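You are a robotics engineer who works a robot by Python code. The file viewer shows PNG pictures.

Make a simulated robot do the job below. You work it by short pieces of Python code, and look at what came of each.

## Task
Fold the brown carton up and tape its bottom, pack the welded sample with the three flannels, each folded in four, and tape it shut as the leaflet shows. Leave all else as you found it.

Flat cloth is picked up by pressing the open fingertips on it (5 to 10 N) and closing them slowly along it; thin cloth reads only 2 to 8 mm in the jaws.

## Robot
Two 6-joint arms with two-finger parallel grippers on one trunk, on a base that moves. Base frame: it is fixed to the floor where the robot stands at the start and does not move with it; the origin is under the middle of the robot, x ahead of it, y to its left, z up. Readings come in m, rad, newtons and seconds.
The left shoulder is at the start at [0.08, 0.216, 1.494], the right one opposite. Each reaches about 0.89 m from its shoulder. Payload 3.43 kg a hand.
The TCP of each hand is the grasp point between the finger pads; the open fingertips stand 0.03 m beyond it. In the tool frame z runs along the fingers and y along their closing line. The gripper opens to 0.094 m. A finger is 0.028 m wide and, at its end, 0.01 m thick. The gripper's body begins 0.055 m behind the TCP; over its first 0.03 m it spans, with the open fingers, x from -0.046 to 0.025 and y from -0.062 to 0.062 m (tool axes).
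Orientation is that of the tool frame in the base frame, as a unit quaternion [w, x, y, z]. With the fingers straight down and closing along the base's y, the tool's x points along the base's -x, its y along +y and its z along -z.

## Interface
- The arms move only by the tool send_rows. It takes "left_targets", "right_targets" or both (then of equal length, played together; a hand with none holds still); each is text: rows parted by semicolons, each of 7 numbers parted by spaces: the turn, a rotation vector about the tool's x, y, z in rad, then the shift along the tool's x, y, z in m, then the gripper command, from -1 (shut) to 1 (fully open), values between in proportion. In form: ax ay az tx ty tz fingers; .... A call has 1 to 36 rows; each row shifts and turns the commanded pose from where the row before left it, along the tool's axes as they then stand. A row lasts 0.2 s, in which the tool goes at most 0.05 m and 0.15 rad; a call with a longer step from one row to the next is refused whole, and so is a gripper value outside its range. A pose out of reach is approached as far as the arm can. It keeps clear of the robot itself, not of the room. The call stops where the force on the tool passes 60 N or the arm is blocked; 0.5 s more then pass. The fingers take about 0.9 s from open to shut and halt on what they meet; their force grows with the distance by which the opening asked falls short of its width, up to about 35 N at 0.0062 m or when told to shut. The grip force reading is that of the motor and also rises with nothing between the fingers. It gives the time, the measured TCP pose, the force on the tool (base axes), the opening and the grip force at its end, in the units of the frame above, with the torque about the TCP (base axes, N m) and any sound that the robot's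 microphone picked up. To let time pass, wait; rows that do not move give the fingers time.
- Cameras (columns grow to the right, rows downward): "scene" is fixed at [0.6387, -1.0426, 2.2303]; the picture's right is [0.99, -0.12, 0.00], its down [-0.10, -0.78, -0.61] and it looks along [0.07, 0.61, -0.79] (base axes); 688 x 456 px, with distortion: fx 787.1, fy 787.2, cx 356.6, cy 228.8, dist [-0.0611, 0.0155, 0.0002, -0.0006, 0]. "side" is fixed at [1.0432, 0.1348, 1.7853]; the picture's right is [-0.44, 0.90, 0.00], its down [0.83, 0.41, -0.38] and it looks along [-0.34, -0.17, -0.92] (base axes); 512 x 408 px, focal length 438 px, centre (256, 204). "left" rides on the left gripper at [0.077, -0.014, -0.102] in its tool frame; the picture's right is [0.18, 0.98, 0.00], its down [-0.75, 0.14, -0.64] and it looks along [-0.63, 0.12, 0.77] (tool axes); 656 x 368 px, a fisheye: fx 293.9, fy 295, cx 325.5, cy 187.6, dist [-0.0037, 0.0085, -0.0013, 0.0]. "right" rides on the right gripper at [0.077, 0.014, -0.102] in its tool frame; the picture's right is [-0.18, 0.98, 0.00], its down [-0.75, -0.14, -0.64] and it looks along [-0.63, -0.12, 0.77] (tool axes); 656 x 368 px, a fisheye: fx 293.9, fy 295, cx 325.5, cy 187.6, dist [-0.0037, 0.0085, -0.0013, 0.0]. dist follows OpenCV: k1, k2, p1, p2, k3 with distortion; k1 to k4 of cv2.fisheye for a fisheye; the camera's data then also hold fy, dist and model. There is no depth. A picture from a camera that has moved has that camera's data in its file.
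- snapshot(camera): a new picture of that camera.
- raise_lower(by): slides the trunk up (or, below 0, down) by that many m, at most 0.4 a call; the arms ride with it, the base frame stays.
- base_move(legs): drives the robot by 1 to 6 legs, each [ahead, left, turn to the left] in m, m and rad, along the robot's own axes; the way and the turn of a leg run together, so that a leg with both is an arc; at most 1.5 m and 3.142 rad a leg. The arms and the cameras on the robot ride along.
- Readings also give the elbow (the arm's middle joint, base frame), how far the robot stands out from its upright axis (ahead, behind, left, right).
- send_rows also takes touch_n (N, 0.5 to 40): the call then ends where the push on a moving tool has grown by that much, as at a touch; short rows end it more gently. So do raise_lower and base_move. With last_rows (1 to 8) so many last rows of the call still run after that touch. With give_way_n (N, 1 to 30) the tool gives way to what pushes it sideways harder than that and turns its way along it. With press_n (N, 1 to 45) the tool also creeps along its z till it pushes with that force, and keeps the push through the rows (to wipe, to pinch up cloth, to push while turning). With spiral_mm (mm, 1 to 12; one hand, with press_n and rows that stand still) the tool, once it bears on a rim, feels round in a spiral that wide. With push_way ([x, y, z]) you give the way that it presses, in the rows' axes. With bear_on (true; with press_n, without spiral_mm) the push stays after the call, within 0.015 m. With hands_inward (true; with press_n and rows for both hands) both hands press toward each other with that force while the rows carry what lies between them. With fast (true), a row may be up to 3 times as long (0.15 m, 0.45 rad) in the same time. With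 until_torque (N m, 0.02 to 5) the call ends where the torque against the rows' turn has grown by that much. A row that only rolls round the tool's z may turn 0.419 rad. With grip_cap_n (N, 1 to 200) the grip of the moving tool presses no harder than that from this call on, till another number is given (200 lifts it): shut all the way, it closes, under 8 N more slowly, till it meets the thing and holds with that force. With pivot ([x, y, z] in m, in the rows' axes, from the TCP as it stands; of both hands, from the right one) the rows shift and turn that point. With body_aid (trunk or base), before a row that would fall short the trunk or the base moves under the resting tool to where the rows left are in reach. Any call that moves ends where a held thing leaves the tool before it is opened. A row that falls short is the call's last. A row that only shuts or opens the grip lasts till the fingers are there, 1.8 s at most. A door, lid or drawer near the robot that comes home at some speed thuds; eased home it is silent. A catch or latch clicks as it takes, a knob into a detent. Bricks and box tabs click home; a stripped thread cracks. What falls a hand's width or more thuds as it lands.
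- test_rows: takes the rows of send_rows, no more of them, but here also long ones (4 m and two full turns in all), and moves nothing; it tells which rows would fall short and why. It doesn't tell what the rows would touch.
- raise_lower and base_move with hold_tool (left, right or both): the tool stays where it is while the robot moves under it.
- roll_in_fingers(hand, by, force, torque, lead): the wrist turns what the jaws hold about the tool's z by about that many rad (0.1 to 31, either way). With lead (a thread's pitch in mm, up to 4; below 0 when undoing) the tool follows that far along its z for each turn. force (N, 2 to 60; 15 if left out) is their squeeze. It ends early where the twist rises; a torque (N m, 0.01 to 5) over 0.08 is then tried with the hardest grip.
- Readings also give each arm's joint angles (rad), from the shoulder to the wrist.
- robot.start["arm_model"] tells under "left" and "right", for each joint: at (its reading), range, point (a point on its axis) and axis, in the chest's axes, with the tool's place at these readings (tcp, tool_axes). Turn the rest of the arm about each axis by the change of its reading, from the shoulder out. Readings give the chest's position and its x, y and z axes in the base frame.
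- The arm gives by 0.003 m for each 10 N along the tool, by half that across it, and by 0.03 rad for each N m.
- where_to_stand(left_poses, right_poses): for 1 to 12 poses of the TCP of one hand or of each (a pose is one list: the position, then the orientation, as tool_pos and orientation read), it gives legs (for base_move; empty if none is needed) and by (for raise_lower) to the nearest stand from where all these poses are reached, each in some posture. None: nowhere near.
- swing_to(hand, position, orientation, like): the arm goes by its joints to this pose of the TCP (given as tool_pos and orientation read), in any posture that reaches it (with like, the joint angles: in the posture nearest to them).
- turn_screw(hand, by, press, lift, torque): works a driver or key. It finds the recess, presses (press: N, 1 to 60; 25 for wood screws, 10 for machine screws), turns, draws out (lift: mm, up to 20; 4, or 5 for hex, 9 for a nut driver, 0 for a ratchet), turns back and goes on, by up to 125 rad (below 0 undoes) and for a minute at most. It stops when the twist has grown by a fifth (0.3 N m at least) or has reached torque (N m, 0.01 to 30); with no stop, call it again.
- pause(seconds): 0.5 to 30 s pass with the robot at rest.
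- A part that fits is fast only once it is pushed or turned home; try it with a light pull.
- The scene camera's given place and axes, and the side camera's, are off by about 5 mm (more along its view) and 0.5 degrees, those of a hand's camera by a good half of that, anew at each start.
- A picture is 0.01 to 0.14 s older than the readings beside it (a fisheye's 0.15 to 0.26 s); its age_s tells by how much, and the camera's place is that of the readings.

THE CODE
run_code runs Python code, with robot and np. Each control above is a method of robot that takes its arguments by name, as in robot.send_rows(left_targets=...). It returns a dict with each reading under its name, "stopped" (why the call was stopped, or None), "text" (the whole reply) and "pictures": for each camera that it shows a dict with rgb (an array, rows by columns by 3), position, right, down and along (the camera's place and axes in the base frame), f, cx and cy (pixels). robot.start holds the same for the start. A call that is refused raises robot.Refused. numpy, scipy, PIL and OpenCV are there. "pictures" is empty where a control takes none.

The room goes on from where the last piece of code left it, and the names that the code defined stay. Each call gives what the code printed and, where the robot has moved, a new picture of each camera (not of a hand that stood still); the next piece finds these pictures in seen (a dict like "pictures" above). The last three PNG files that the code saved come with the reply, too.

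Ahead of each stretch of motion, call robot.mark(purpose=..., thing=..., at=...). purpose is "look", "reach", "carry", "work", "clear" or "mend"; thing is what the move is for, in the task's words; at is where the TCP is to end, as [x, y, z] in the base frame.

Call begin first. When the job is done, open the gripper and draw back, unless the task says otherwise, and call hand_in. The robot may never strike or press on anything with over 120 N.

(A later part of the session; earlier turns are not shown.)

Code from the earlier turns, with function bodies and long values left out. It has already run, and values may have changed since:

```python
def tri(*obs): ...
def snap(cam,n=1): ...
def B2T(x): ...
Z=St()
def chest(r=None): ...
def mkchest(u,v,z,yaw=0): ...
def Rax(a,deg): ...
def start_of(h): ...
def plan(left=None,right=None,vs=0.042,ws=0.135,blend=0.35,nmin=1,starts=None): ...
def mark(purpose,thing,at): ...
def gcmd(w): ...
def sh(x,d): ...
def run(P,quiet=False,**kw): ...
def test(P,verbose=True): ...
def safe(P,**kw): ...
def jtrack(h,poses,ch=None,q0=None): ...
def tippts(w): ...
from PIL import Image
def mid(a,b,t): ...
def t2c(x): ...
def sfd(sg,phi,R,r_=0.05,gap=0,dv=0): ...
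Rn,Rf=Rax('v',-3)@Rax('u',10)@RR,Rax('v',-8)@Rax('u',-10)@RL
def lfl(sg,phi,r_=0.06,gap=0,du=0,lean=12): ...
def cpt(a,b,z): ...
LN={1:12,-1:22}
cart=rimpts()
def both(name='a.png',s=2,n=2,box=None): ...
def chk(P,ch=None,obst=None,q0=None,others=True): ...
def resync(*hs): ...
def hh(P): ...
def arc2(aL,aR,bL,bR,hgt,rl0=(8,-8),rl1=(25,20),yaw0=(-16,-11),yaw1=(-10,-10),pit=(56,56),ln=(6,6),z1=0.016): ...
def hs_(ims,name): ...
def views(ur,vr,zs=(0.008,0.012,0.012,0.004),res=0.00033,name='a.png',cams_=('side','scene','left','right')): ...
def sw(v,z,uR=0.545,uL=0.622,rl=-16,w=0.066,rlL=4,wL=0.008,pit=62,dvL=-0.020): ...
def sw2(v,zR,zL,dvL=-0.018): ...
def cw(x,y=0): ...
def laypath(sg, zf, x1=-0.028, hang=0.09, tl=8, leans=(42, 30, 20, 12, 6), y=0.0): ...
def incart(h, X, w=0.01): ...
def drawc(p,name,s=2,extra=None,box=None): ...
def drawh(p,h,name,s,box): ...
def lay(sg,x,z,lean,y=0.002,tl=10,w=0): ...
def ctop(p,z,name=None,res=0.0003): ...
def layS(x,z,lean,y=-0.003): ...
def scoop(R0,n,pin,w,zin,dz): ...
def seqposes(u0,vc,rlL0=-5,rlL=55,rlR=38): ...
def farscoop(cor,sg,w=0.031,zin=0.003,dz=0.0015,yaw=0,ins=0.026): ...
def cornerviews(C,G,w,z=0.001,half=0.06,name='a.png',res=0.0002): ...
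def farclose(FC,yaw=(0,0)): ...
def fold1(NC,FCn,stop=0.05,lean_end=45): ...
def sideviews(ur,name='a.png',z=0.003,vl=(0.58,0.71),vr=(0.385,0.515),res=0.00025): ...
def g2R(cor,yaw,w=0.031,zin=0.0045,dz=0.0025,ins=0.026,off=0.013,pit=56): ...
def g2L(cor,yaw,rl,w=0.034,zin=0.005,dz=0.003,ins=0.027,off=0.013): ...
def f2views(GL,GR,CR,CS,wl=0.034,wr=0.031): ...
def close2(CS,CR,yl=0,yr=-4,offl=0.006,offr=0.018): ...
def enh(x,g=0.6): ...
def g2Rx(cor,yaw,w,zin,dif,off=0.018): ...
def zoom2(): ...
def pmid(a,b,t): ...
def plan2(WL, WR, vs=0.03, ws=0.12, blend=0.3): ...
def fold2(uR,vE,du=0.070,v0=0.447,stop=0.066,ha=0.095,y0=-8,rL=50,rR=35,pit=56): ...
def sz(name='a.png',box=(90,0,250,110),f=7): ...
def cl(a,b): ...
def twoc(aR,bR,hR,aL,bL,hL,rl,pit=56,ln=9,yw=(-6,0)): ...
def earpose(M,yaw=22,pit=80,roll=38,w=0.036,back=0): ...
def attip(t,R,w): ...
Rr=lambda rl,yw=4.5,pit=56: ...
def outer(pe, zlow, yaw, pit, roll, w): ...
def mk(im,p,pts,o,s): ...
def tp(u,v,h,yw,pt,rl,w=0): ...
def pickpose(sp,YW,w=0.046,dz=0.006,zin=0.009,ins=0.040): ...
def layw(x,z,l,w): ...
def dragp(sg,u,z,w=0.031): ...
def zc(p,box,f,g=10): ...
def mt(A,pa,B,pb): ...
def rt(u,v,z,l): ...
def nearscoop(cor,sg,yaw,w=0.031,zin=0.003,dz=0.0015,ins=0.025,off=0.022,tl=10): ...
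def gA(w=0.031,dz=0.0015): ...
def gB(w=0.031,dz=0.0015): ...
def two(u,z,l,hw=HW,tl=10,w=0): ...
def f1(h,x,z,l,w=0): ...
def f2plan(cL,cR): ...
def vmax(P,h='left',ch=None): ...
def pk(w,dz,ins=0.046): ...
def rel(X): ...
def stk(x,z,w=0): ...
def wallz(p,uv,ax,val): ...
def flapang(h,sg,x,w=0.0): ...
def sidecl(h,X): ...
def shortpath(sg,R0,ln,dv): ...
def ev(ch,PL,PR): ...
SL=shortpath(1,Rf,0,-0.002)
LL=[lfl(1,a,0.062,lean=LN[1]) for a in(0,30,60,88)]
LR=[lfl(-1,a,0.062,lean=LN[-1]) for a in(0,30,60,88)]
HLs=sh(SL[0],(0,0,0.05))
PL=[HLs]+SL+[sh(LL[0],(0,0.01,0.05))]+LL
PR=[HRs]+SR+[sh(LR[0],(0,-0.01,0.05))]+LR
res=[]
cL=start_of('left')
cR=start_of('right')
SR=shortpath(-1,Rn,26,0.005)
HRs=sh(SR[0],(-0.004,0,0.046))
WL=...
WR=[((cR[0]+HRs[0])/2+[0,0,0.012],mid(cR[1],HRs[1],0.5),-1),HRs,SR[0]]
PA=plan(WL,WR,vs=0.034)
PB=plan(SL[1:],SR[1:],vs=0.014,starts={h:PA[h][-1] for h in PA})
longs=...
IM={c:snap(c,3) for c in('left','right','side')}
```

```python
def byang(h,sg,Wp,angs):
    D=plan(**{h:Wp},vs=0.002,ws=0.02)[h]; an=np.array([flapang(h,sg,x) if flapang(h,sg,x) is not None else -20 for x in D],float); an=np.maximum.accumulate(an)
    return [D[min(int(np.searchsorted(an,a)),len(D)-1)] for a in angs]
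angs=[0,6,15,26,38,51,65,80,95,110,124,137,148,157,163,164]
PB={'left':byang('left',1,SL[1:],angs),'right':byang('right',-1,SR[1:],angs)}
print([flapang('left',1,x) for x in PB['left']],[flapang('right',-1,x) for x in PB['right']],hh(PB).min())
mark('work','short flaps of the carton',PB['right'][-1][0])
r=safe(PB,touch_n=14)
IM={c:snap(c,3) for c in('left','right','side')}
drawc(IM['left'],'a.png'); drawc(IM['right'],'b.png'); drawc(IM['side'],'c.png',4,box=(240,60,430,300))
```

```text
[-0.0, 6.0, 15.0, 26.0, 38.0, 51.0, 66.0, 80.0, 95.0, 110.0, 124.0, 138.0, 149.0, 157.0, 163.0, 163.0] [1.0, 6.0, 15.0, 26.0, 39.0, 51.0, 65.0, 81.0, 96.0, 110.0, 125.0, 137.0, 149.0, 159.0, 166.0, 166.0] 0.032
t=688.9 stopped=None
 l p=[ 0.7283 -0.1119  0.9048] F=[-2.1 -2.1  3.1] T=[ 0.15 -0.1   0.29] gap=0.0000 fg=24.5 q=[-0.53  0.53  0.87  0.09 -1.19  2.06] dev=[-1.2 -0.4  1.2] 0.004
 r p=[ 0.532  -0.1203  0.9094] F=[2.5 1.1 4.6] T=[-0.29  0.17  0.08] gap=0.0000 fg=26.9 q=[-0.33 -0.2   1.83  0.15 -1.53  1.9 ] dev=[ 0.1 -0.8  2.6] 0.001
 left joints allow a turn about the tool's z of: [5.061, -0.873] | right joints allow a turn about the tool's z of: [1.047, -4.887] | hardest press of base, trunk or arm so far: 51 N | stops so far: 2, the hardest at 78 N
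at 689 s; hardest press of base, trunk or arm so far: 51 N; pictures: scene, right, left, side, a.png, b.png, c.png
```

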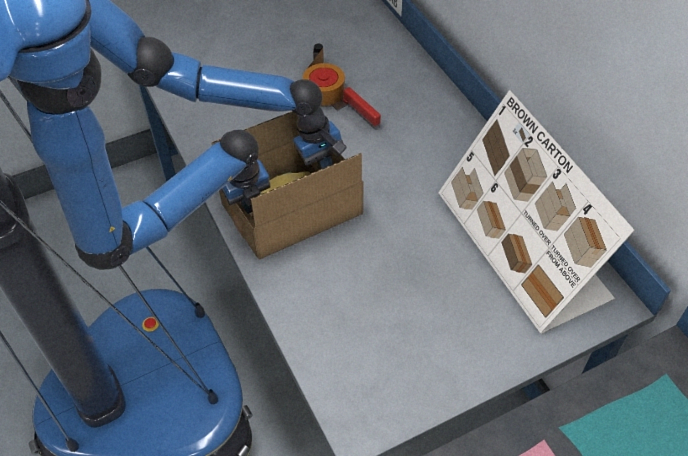

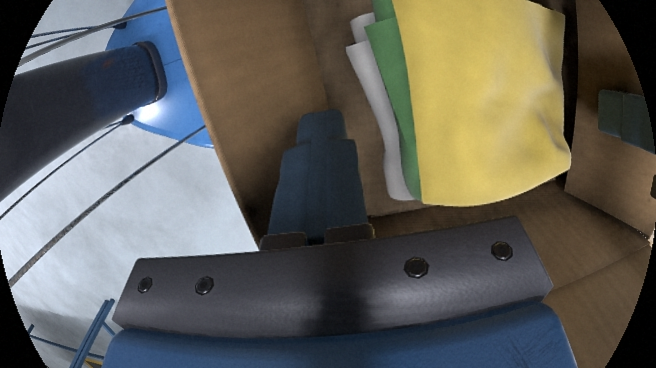

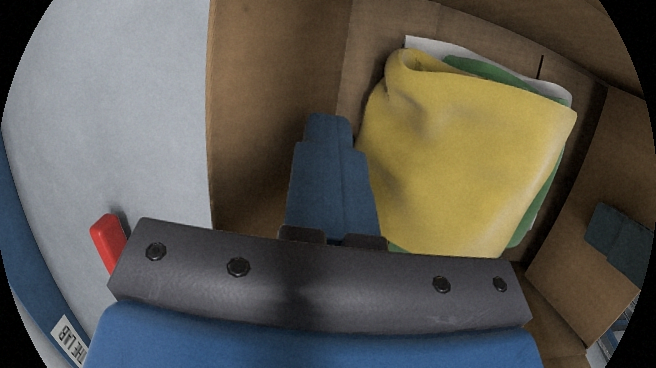

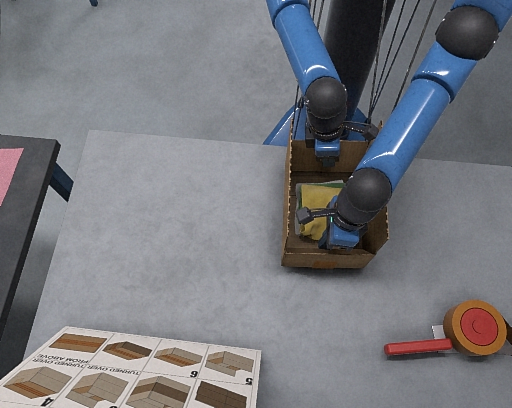

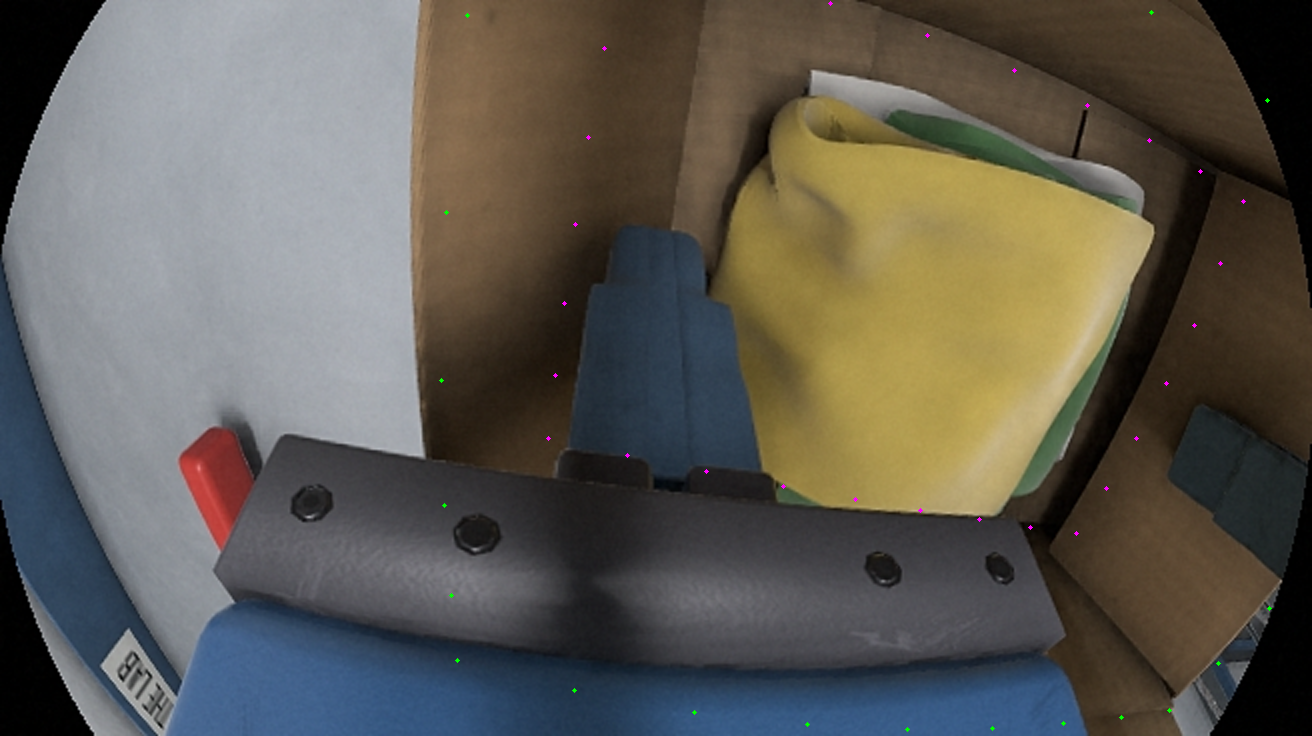

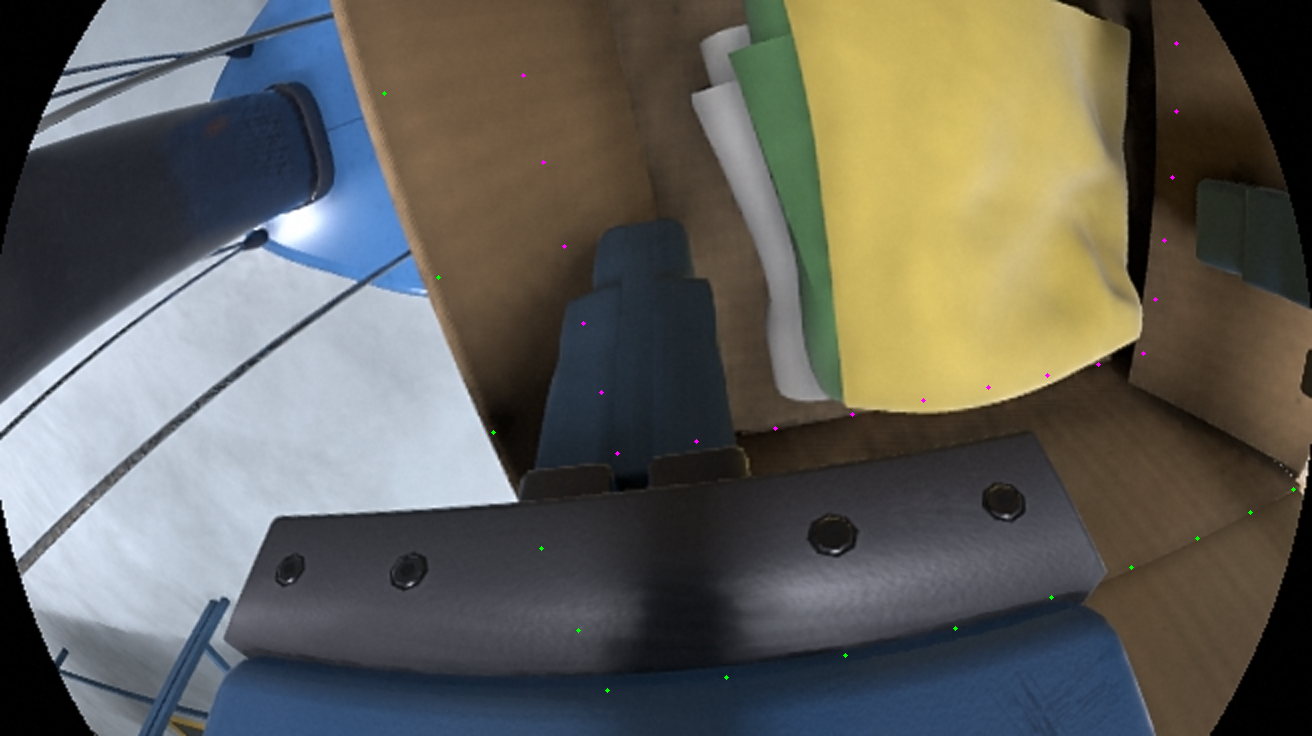

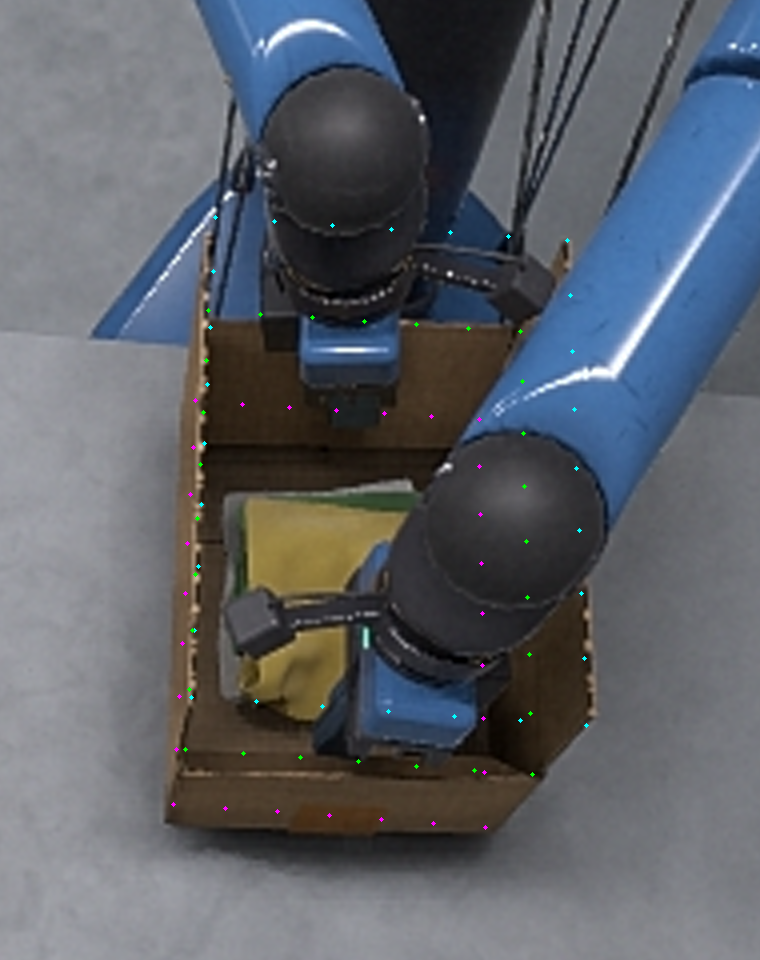

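```python
W={}
for h,sg,R0,ln,dv in(('left',1,Rf,0,-0.002),('right',-1,Rn,26,0.005)):
    f=lambda phi,k,r_,gap=0: sfd(sg,phi,Rax('v',-ln*k)@R0,r_,gap,dv)
    e=lfl(sg,0,0.062,0.014,lean=LN[sg]); up=f(80,0.8,0.05,0.015)
    W[h]=[f(152,0,0.056,0.001),f(140,0,0.054,0.002),f(115,0.2,0.052,0.004),up,(cpt(sg*0.075,sg*0.025,1.078),mid(up[1],e[1],0.25),-1),(cpt(sg*0.02,sg*0.11,1.081),mid(up[1],e[1],0.8),-1),(np.r_[e[0][:2],1.068],e[1],-1)]
P=plan(W['left'],W['right'],vs=0.03); chk(P,chest(),longs); print(hh(P))
P1=plan(*[[lfl(sg,0,0.064,0.012,lean=LN[sg]),lfl(sg,2,0.062,0.003,lean=LN[sg])] for sg in(1,-1)],vs=0.03,starts={h:P[h][-1] for h in P})
P2=plan(*[[lfl(sg,a,0.062,lean=LN[sg]) for a in(15,30,45,60,75,88)] for sg in(1,-1)],vs=0.012,starts={h:P1[h][-1] for h in P})
print(hh(P2)); test(P); test({h:P[h][-1:]+P1[h]+P2[h] for h in P})
for h in P: print(h,[ (round(float(X[:,1].mean()),3),round(float(X[:,2].min()),3)) for X in [t2c(x)[0]+tippts(0)@t2c(x)[1].T for x in P[h]]][8:])
```

```text
left mar [1.31 1.13 0.57 2.17 0.3  0.9 ]  min|q6| 1.22 maxdq 0.14 Dmax 0.641 end [-0.09 -0.02  2.    0.69 -1.61  1.9 ] | carton 0.003@0 mast 0.081 lowest 0.0569
right mar [1.43 0.81 0.22 2.04 0.26 1.07]  min|q6| 1.40 maxdq 0.16 Dmax 0.477 end [ 0.43 -0.07  2.02  0.82 -1.75  1.53] | carton 0.003@0 mast 0.058 lowest 0.0602
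arms 0.016@2 of 13 (end 0.208)
[0.046 0.029 0.03  0.054 0.064 0.058 0.058 0.076 0.098 0.126 0.17  0.199 0.214]
[0.18  0.164 0.143 0.123 0.104 0.083 0.062 0.041 0.024 0.016 0.012 0.01 ]
TEST: every row is in reach
TEST: every row is in reach
left [(0.056, 1.046), (0.078, 1.047), (0.099, 1.046), (0.113, 1.039), (0.119, 1.036)]
right [(-0.05, 1.047), (-0.072, 1.048), (-0.094, 1.048), (-0.112, 1.04), (-0.12, 1.037)]
at 689 s; hardest press of base, trunk or arm so far: 51 N; pictures: scene, side
```

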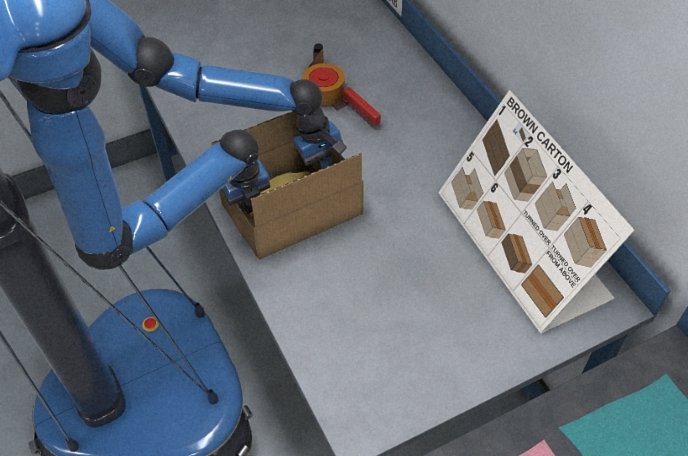

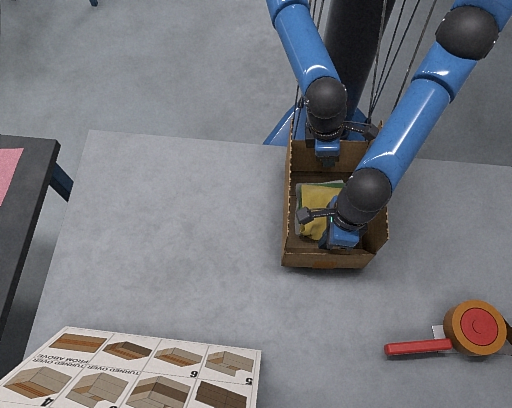

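```python
P=plan(W['left'],W['right'],vs=0.026)
mark('reach','long flaps of the carton',P['right'][-1][0])
r=safe(P)
IM={c:snap(c,3) for c in('left','right','side','scene')}
drawc(IM['scene'],'a.png',5,box=(190,80,390,280)); drawc(IM['side'],'c.png',4,box=(240,60,430,300)); both('b.png',2,2)
for du,rr in((0,0.062),(0.01,0.06),(0.014,0.058)):
    print(du,rr,hh({'left':[lfl(1,88,rr,du=du,lean=LN[1])],'right':[lfl(-1,88,rr,du=-du,lean=LN[-1])]}))
```

```text
t=693.1 stopped=None
 l p=[0.6218 0.0205 1.0684] F=[0.1 0.8 0. ] T=[-0.05  0.03  0.19] gap=0.0000 fg=24.4 q=[-0.09 -0.03  2.    0.69 -1.62  1.9 ] dev=[-1.   0.   0.4] 0.005
 r p=[ 0.6242 -0.2544  1.0681] F=[-1.   2.5  0.4] T=[-0.25 -0.01 -0.25] gap=0.0000 fg=27.2 q=[ 0.43 -0.06  2.02  0.82 -1.76  1.54] dev=[-0.1  0.   0.1] 0.009
 left joints allow a turn about the tool's z of: [4.887, -1.047] | right joints allow a turn about the tool's z of: [1.396, -4.538] | hardest press of base, trunk or arm so far: 51 N | stops so far: 2, the hardest at 78 N
0 0.062 [0.01]
0.01 0.06 [0.019]
0.014 0.058 [0.025]
at 693 s; hardest press of base, trunk or arm so far: 51 N; pictures: scene, right, left, side, a.png, c.png, b.png
```

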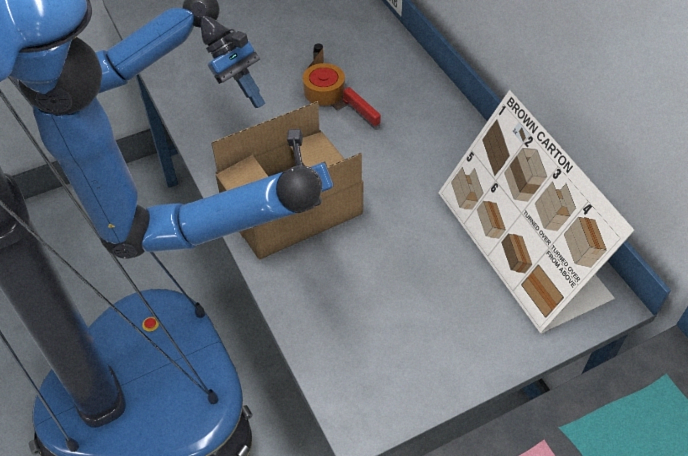

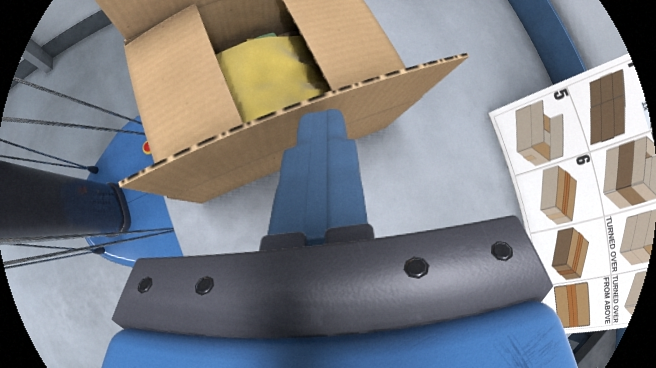

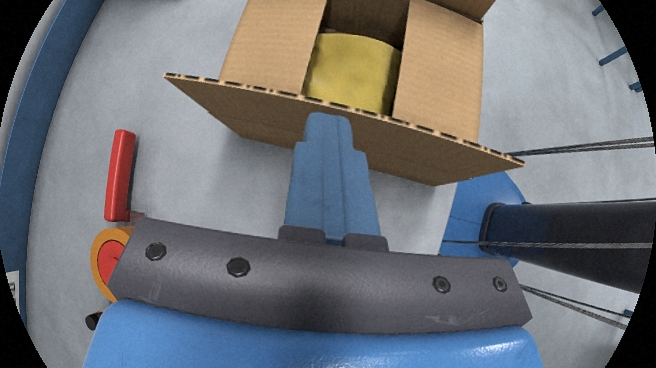

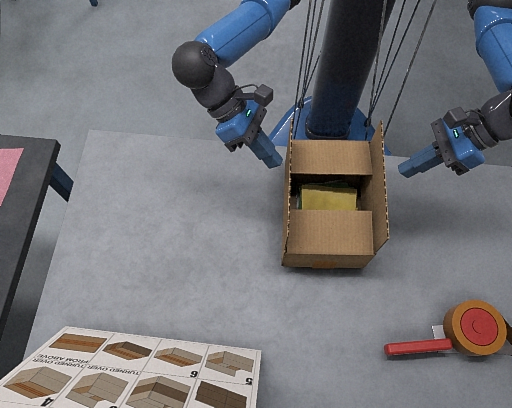

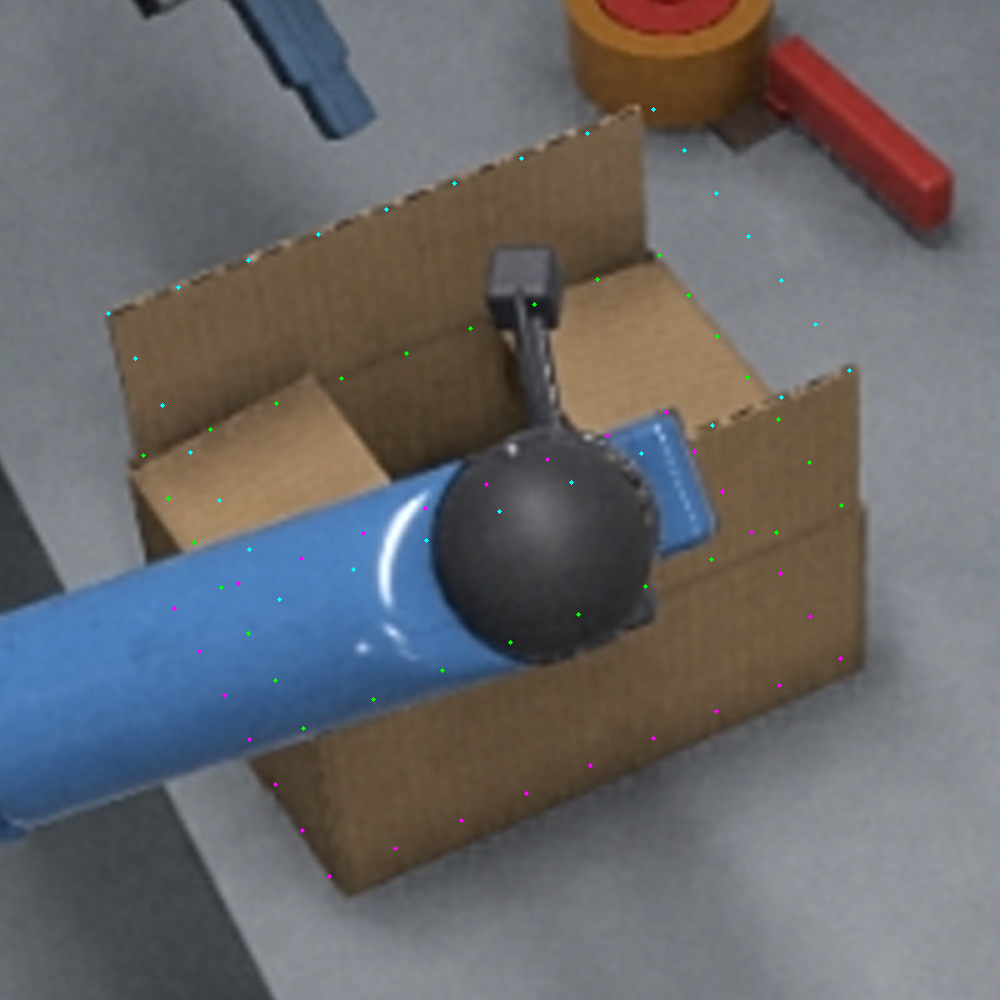

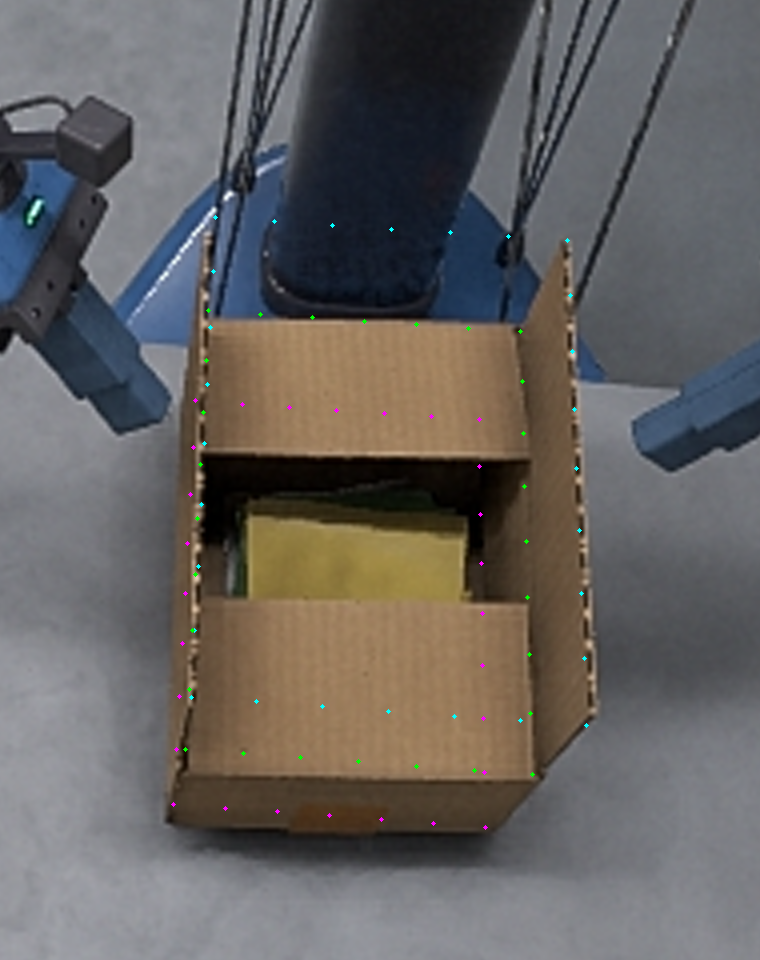

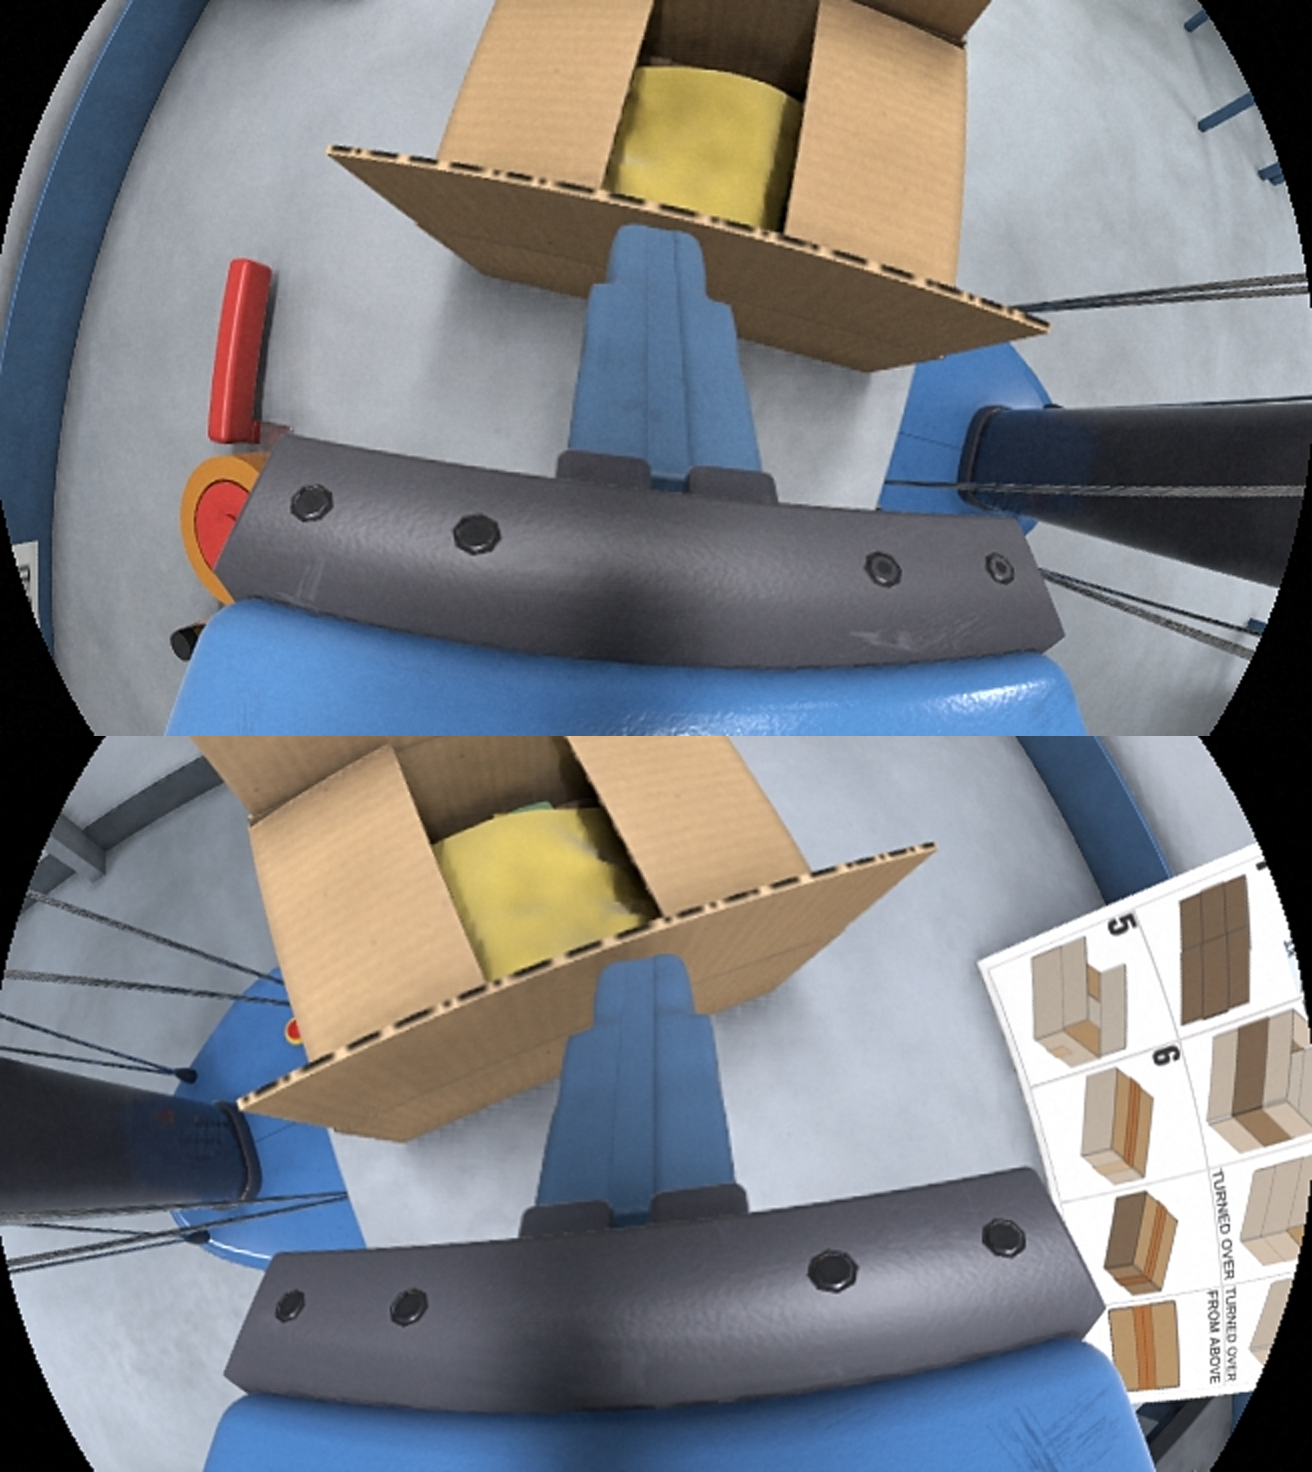

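```python
pl,pr,sd,ps=IM['left'],IM['right'],IM['side'],IM['scene']
def T_(*o): X,e=tri(*o); return B2T(X),e
q=[T_((pl,(163.5,74.5)),(ps,(190+638/5-0.4,80+106/5-0.4)),(sd,(240+595/4-0.4,60+716/4-0.4))),
   T_((pl,(524.5,164.5)),(ps,(190+111/5-0.4,80+316/5-0.4)),(sd,(240+566/4-0.4,60+241/4-0.4))),
   T_((pr,(467,55)),(ps,(190+857/5-0.4,80+366/5-0.4))),
   T_((pr,(119,184)),(sd,(240+208/4-0.4,60+231/4-0.4)))]
for a,e in q: print(a.round(4),e)
F=np.array([a for a,e in q]); d=(F[0]-F[1]+F[2]-F[3])/2
print(F.mean(0).round(4),np.degrees(np.arctan2(d[1],d[0])).round(2),np.linalg.norm(d[:2]).round(4))
```

```text
[ 0.7547 -0.0205  1.0224] [0.0012, 0.0007, 0.0009]
[ 0.5003 -0.0314  1.0225] [0.0017, 0.0012, 0.0009]
[ 0.7687 -0.2028  1.0216] [0.0002, 0.0002]
[ 0.5143 -0.2133  1.0242] [0.0002, 0.0002]
[ 0.6345 -0.117   1.0227] 2.42 0.2547
at 693 s; hardest press of base, trunk or arm so far: 51 N; pictures: none, as the robot has not moved
```

```python
CC=np.array([0.6345,-0.117]); CY=2.4
def lf(sg,a,r_=0.061,gap=0): return lfl(sg,a,r_,gap,du=sg*0.007,lean=LN[sg])
P=plan(*[[lf(sg,0,0.064,0.012),lf(sg,2,0.062,0.003)] for sg in(1,-1)],vs=0.03)
P2=plan(*[[lf(sg,a) for a in(15,30,45,60,75,88)] for sg in(1,-1)],vs=0.012,starts={h:P[h][-1] for h in P})
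print(test({h:P[h]+P2[h] for h in P}),hh(P2).min())
mark('reach','long flaps of the carton',P['right'][-1][0])
r=safe(P,quiet=True)
if not r['bad']:
    mark('work','long flaps of the carton',P2['right'][-1][0])
    r=run(P2,touch_n=12)
IM={c:snap(c,3) for c in('left','right','side','scene')}
drawc(IM['scene'],'a.png',5,box=(190,80,390,280)); drawc(IM['side'],'c.png',4,box=(240,60,430,300)); both('b.png',2,2)
```

```text
TEST: every row is in reach
True 0.015
t=696.4 stopped=stopped in row 4 (right hand): the force on the tool changed by as much as was asked; the commanded pose now lies on the row's line, as far along as the tool got
 l p=[ 0.6303 -0.0119  1.0083] F=[0.6 6.4 1.5] T=[-0.11  0.11  0.2 ] gap=0.0000 fg=24.2 q=[-0.2  -0.03  1.83  0.62 -1.4   1.89]
 r p=[ 0.62   -0.2227  1.0091] F=[-0.7 -4.7  1.4] T=[ 0.03 -0.   -0.02] gap=0.0000 fg=27.9 q=[ 0.33 -0.13  1.91  0.75 -1.57  1.46]
 left joints allow a turn about the tool's z of: [4.887, -1.047] | right joints allow a turn about the tool's z of: [1.396, -4.363] | hardest press of base, trunk or arm so far: 51 N | stops so far: 2, the hardest at 78 N | stopped in row 4 (right hand): the force on the tool changed by as much as was asked; the commanded pose now lies on the row's line, as far along as the tool got
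at 696 s; hardest press of base, trunk or arm so far: 51 N; pictures: scene, right, left, side, a.png, c.png, b.png
```

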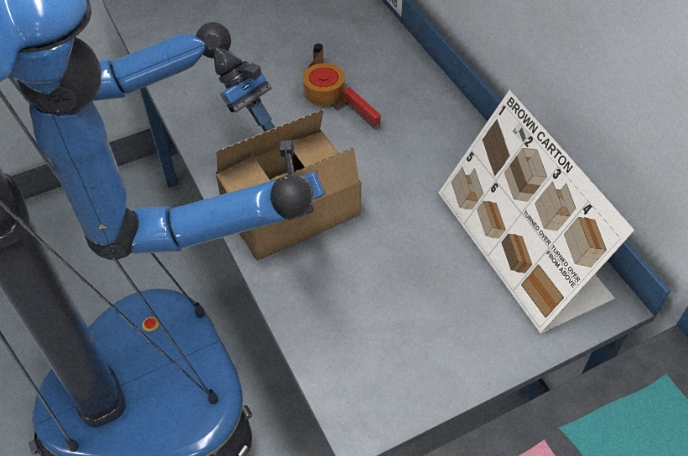

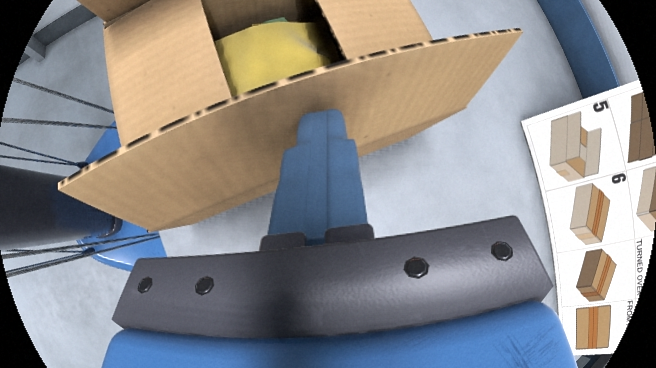

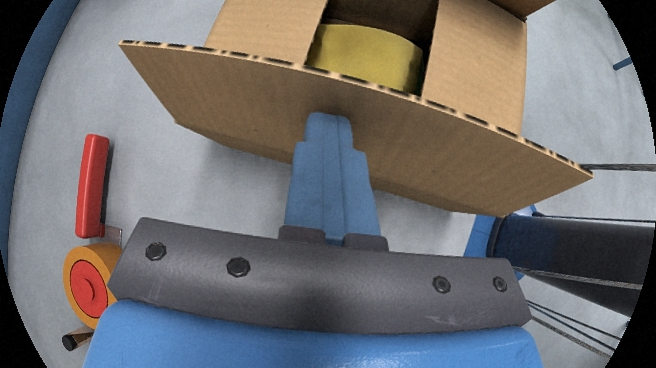

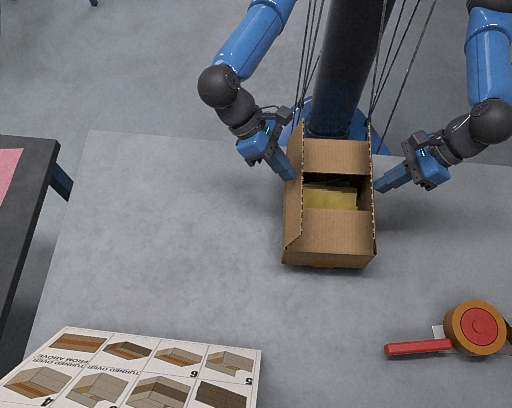

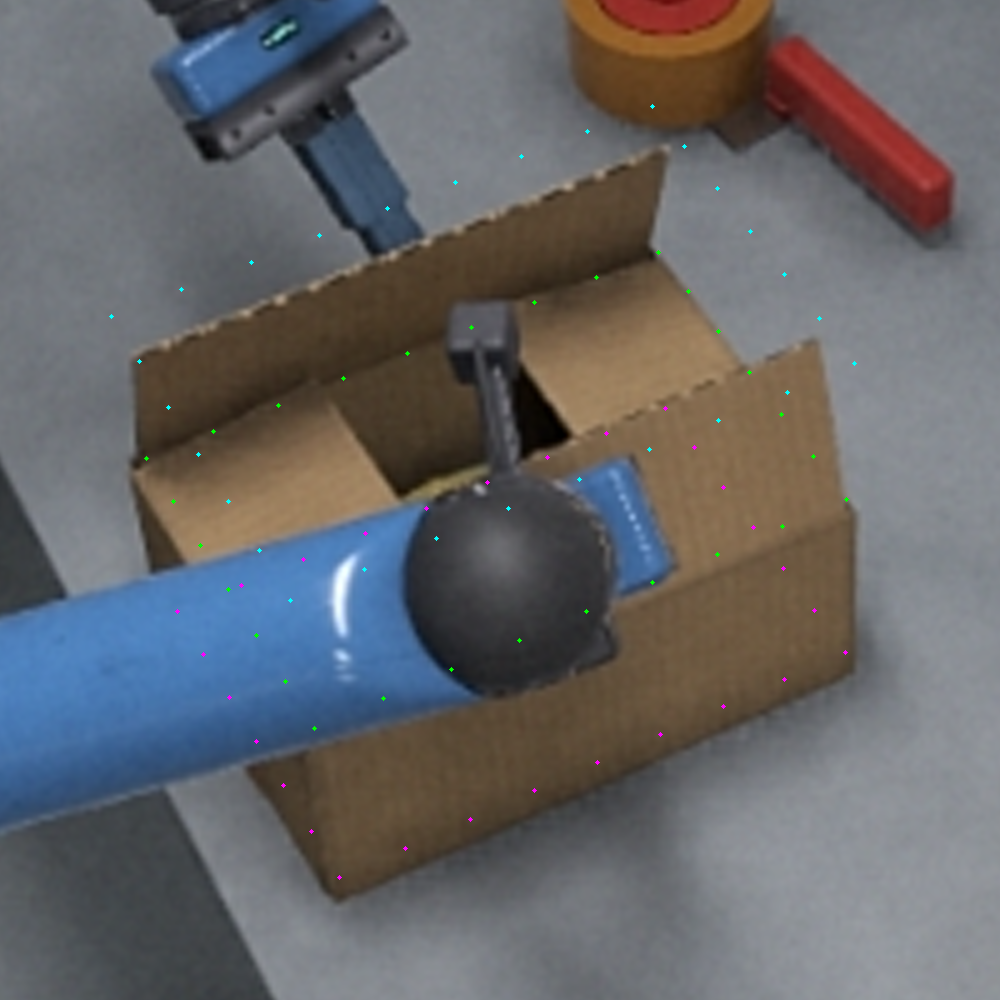

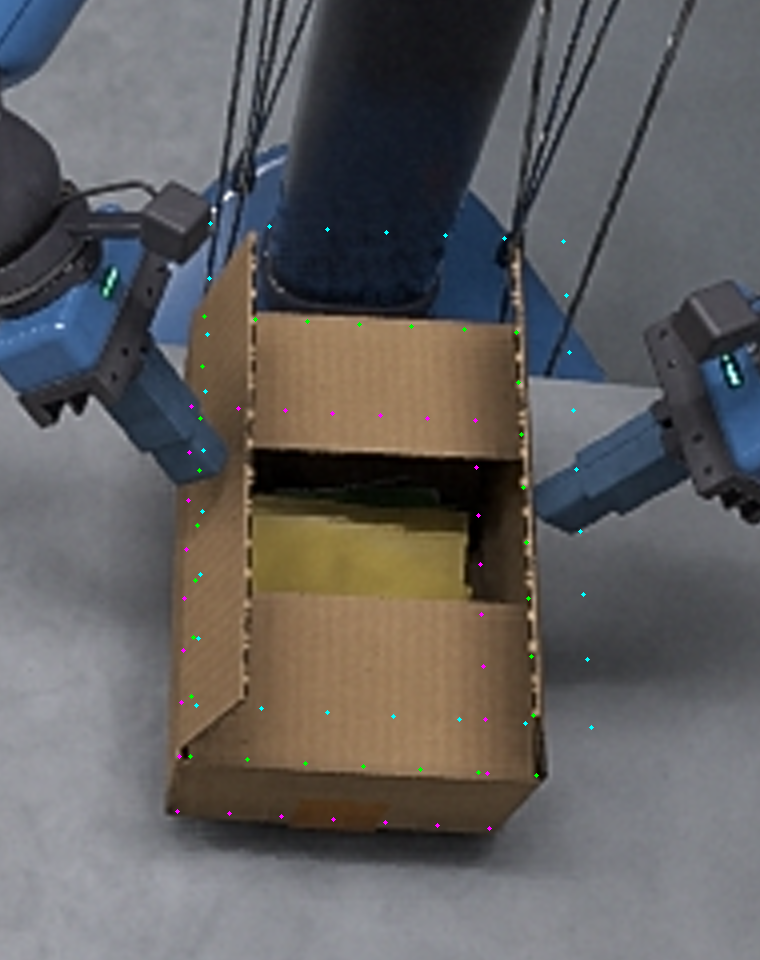

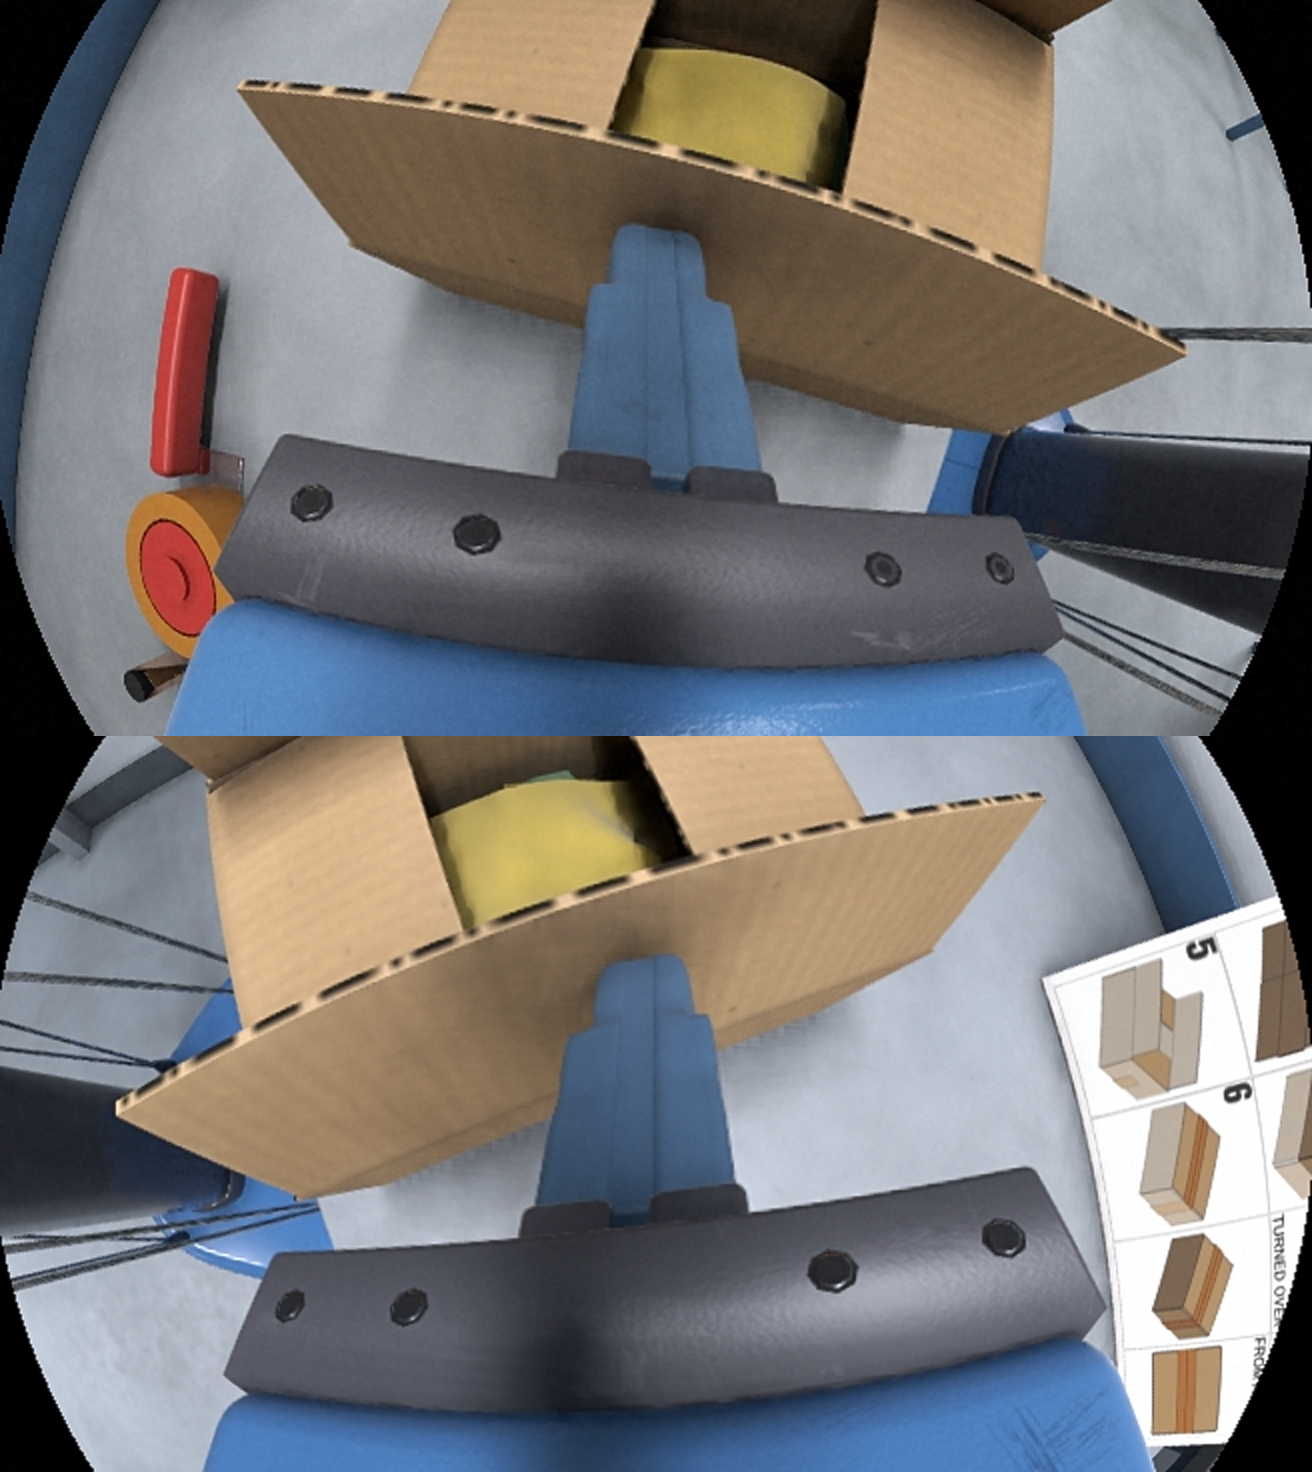

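```python
pl,pr,sd,ps=snap('left',4),snap('right',4),snap('side',6),snap('scene',8)
Image.fromarray(zc(ps,(205,105,365,215),7)).save('a.png')
Image.fromarray(zc(sd,(275,110,385,275),6)).save('b.png')
Image.fromarray(np.vstack([zc(pl,(190,0,550,150),3.5,20),zc(pr,(90,0,450,150),3.5,20)])).save('c.png')
print(Z.r['text'])
```

```text
time_s: 696.4
left_tool_pos: [0.595, 0.2082, 1.0083]
left_orientation: [0.106, 0.799, -0.484, 0.341]
left_wrist_force: [-1.7, 6.2, 1.5]
left_torque: [-0.14, 0.07, 0.2]
left_finger_gap: 0.0
left_finger_force: 24.2
left_joint angles: [-0.202, -0.031, 0.0, 1.827, 0.62, -1.401, 1.887]
left_elbow: [0.192, 0.253, 1.126]
right_tool_pos: [0.6588, 0.007, 1.0091]
right_orientation: [-0.18, 0.568, 0.731, 0.334]
right_wrist_force: [1.0, -4.6, 1.4]
right_torque: [0.03, 0.01, -0.02]
right_finger_gap: 0.0
right_finger_force: 27.9
right_joint angles: [0.33, -0.134, 0.0, 1.913, 0.754, -1.569, 1.457]
right_elbow: [0.317, -0.152, 1.126]
left joints allow a turn about the tool's z of: [4.887, -1.047]
right joints allow a turn about the tool's z of: [1.396, -4.363]
trunk travel left (down, up): [-0.821, 0.019]
robot x, y, heading: [0.1746, 0.0193, 0.383]
stands out: [0.5, 0.37, 0.38, 0.38]
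chest position: [0.1738, 0.018, 1.4896]
chest axes: [[0.9267, 0.3758, 0.0001], [-0.3758, 0.9267, 0.0001], [0.0, -0.0001, 1.0]]
hardest press of base, trunk or arm so far: 51 N
stops so far: 2, the hardest at 78 N
stopped in row 4 (right hand): the force on the tool changed by as much as was asked; the commanded pose now lies on the row's line, as far along as the tool got
at 696 s; hardest press of base, trunk or arm so far: 51 N; pictures: a.png, b.png, c.png
```

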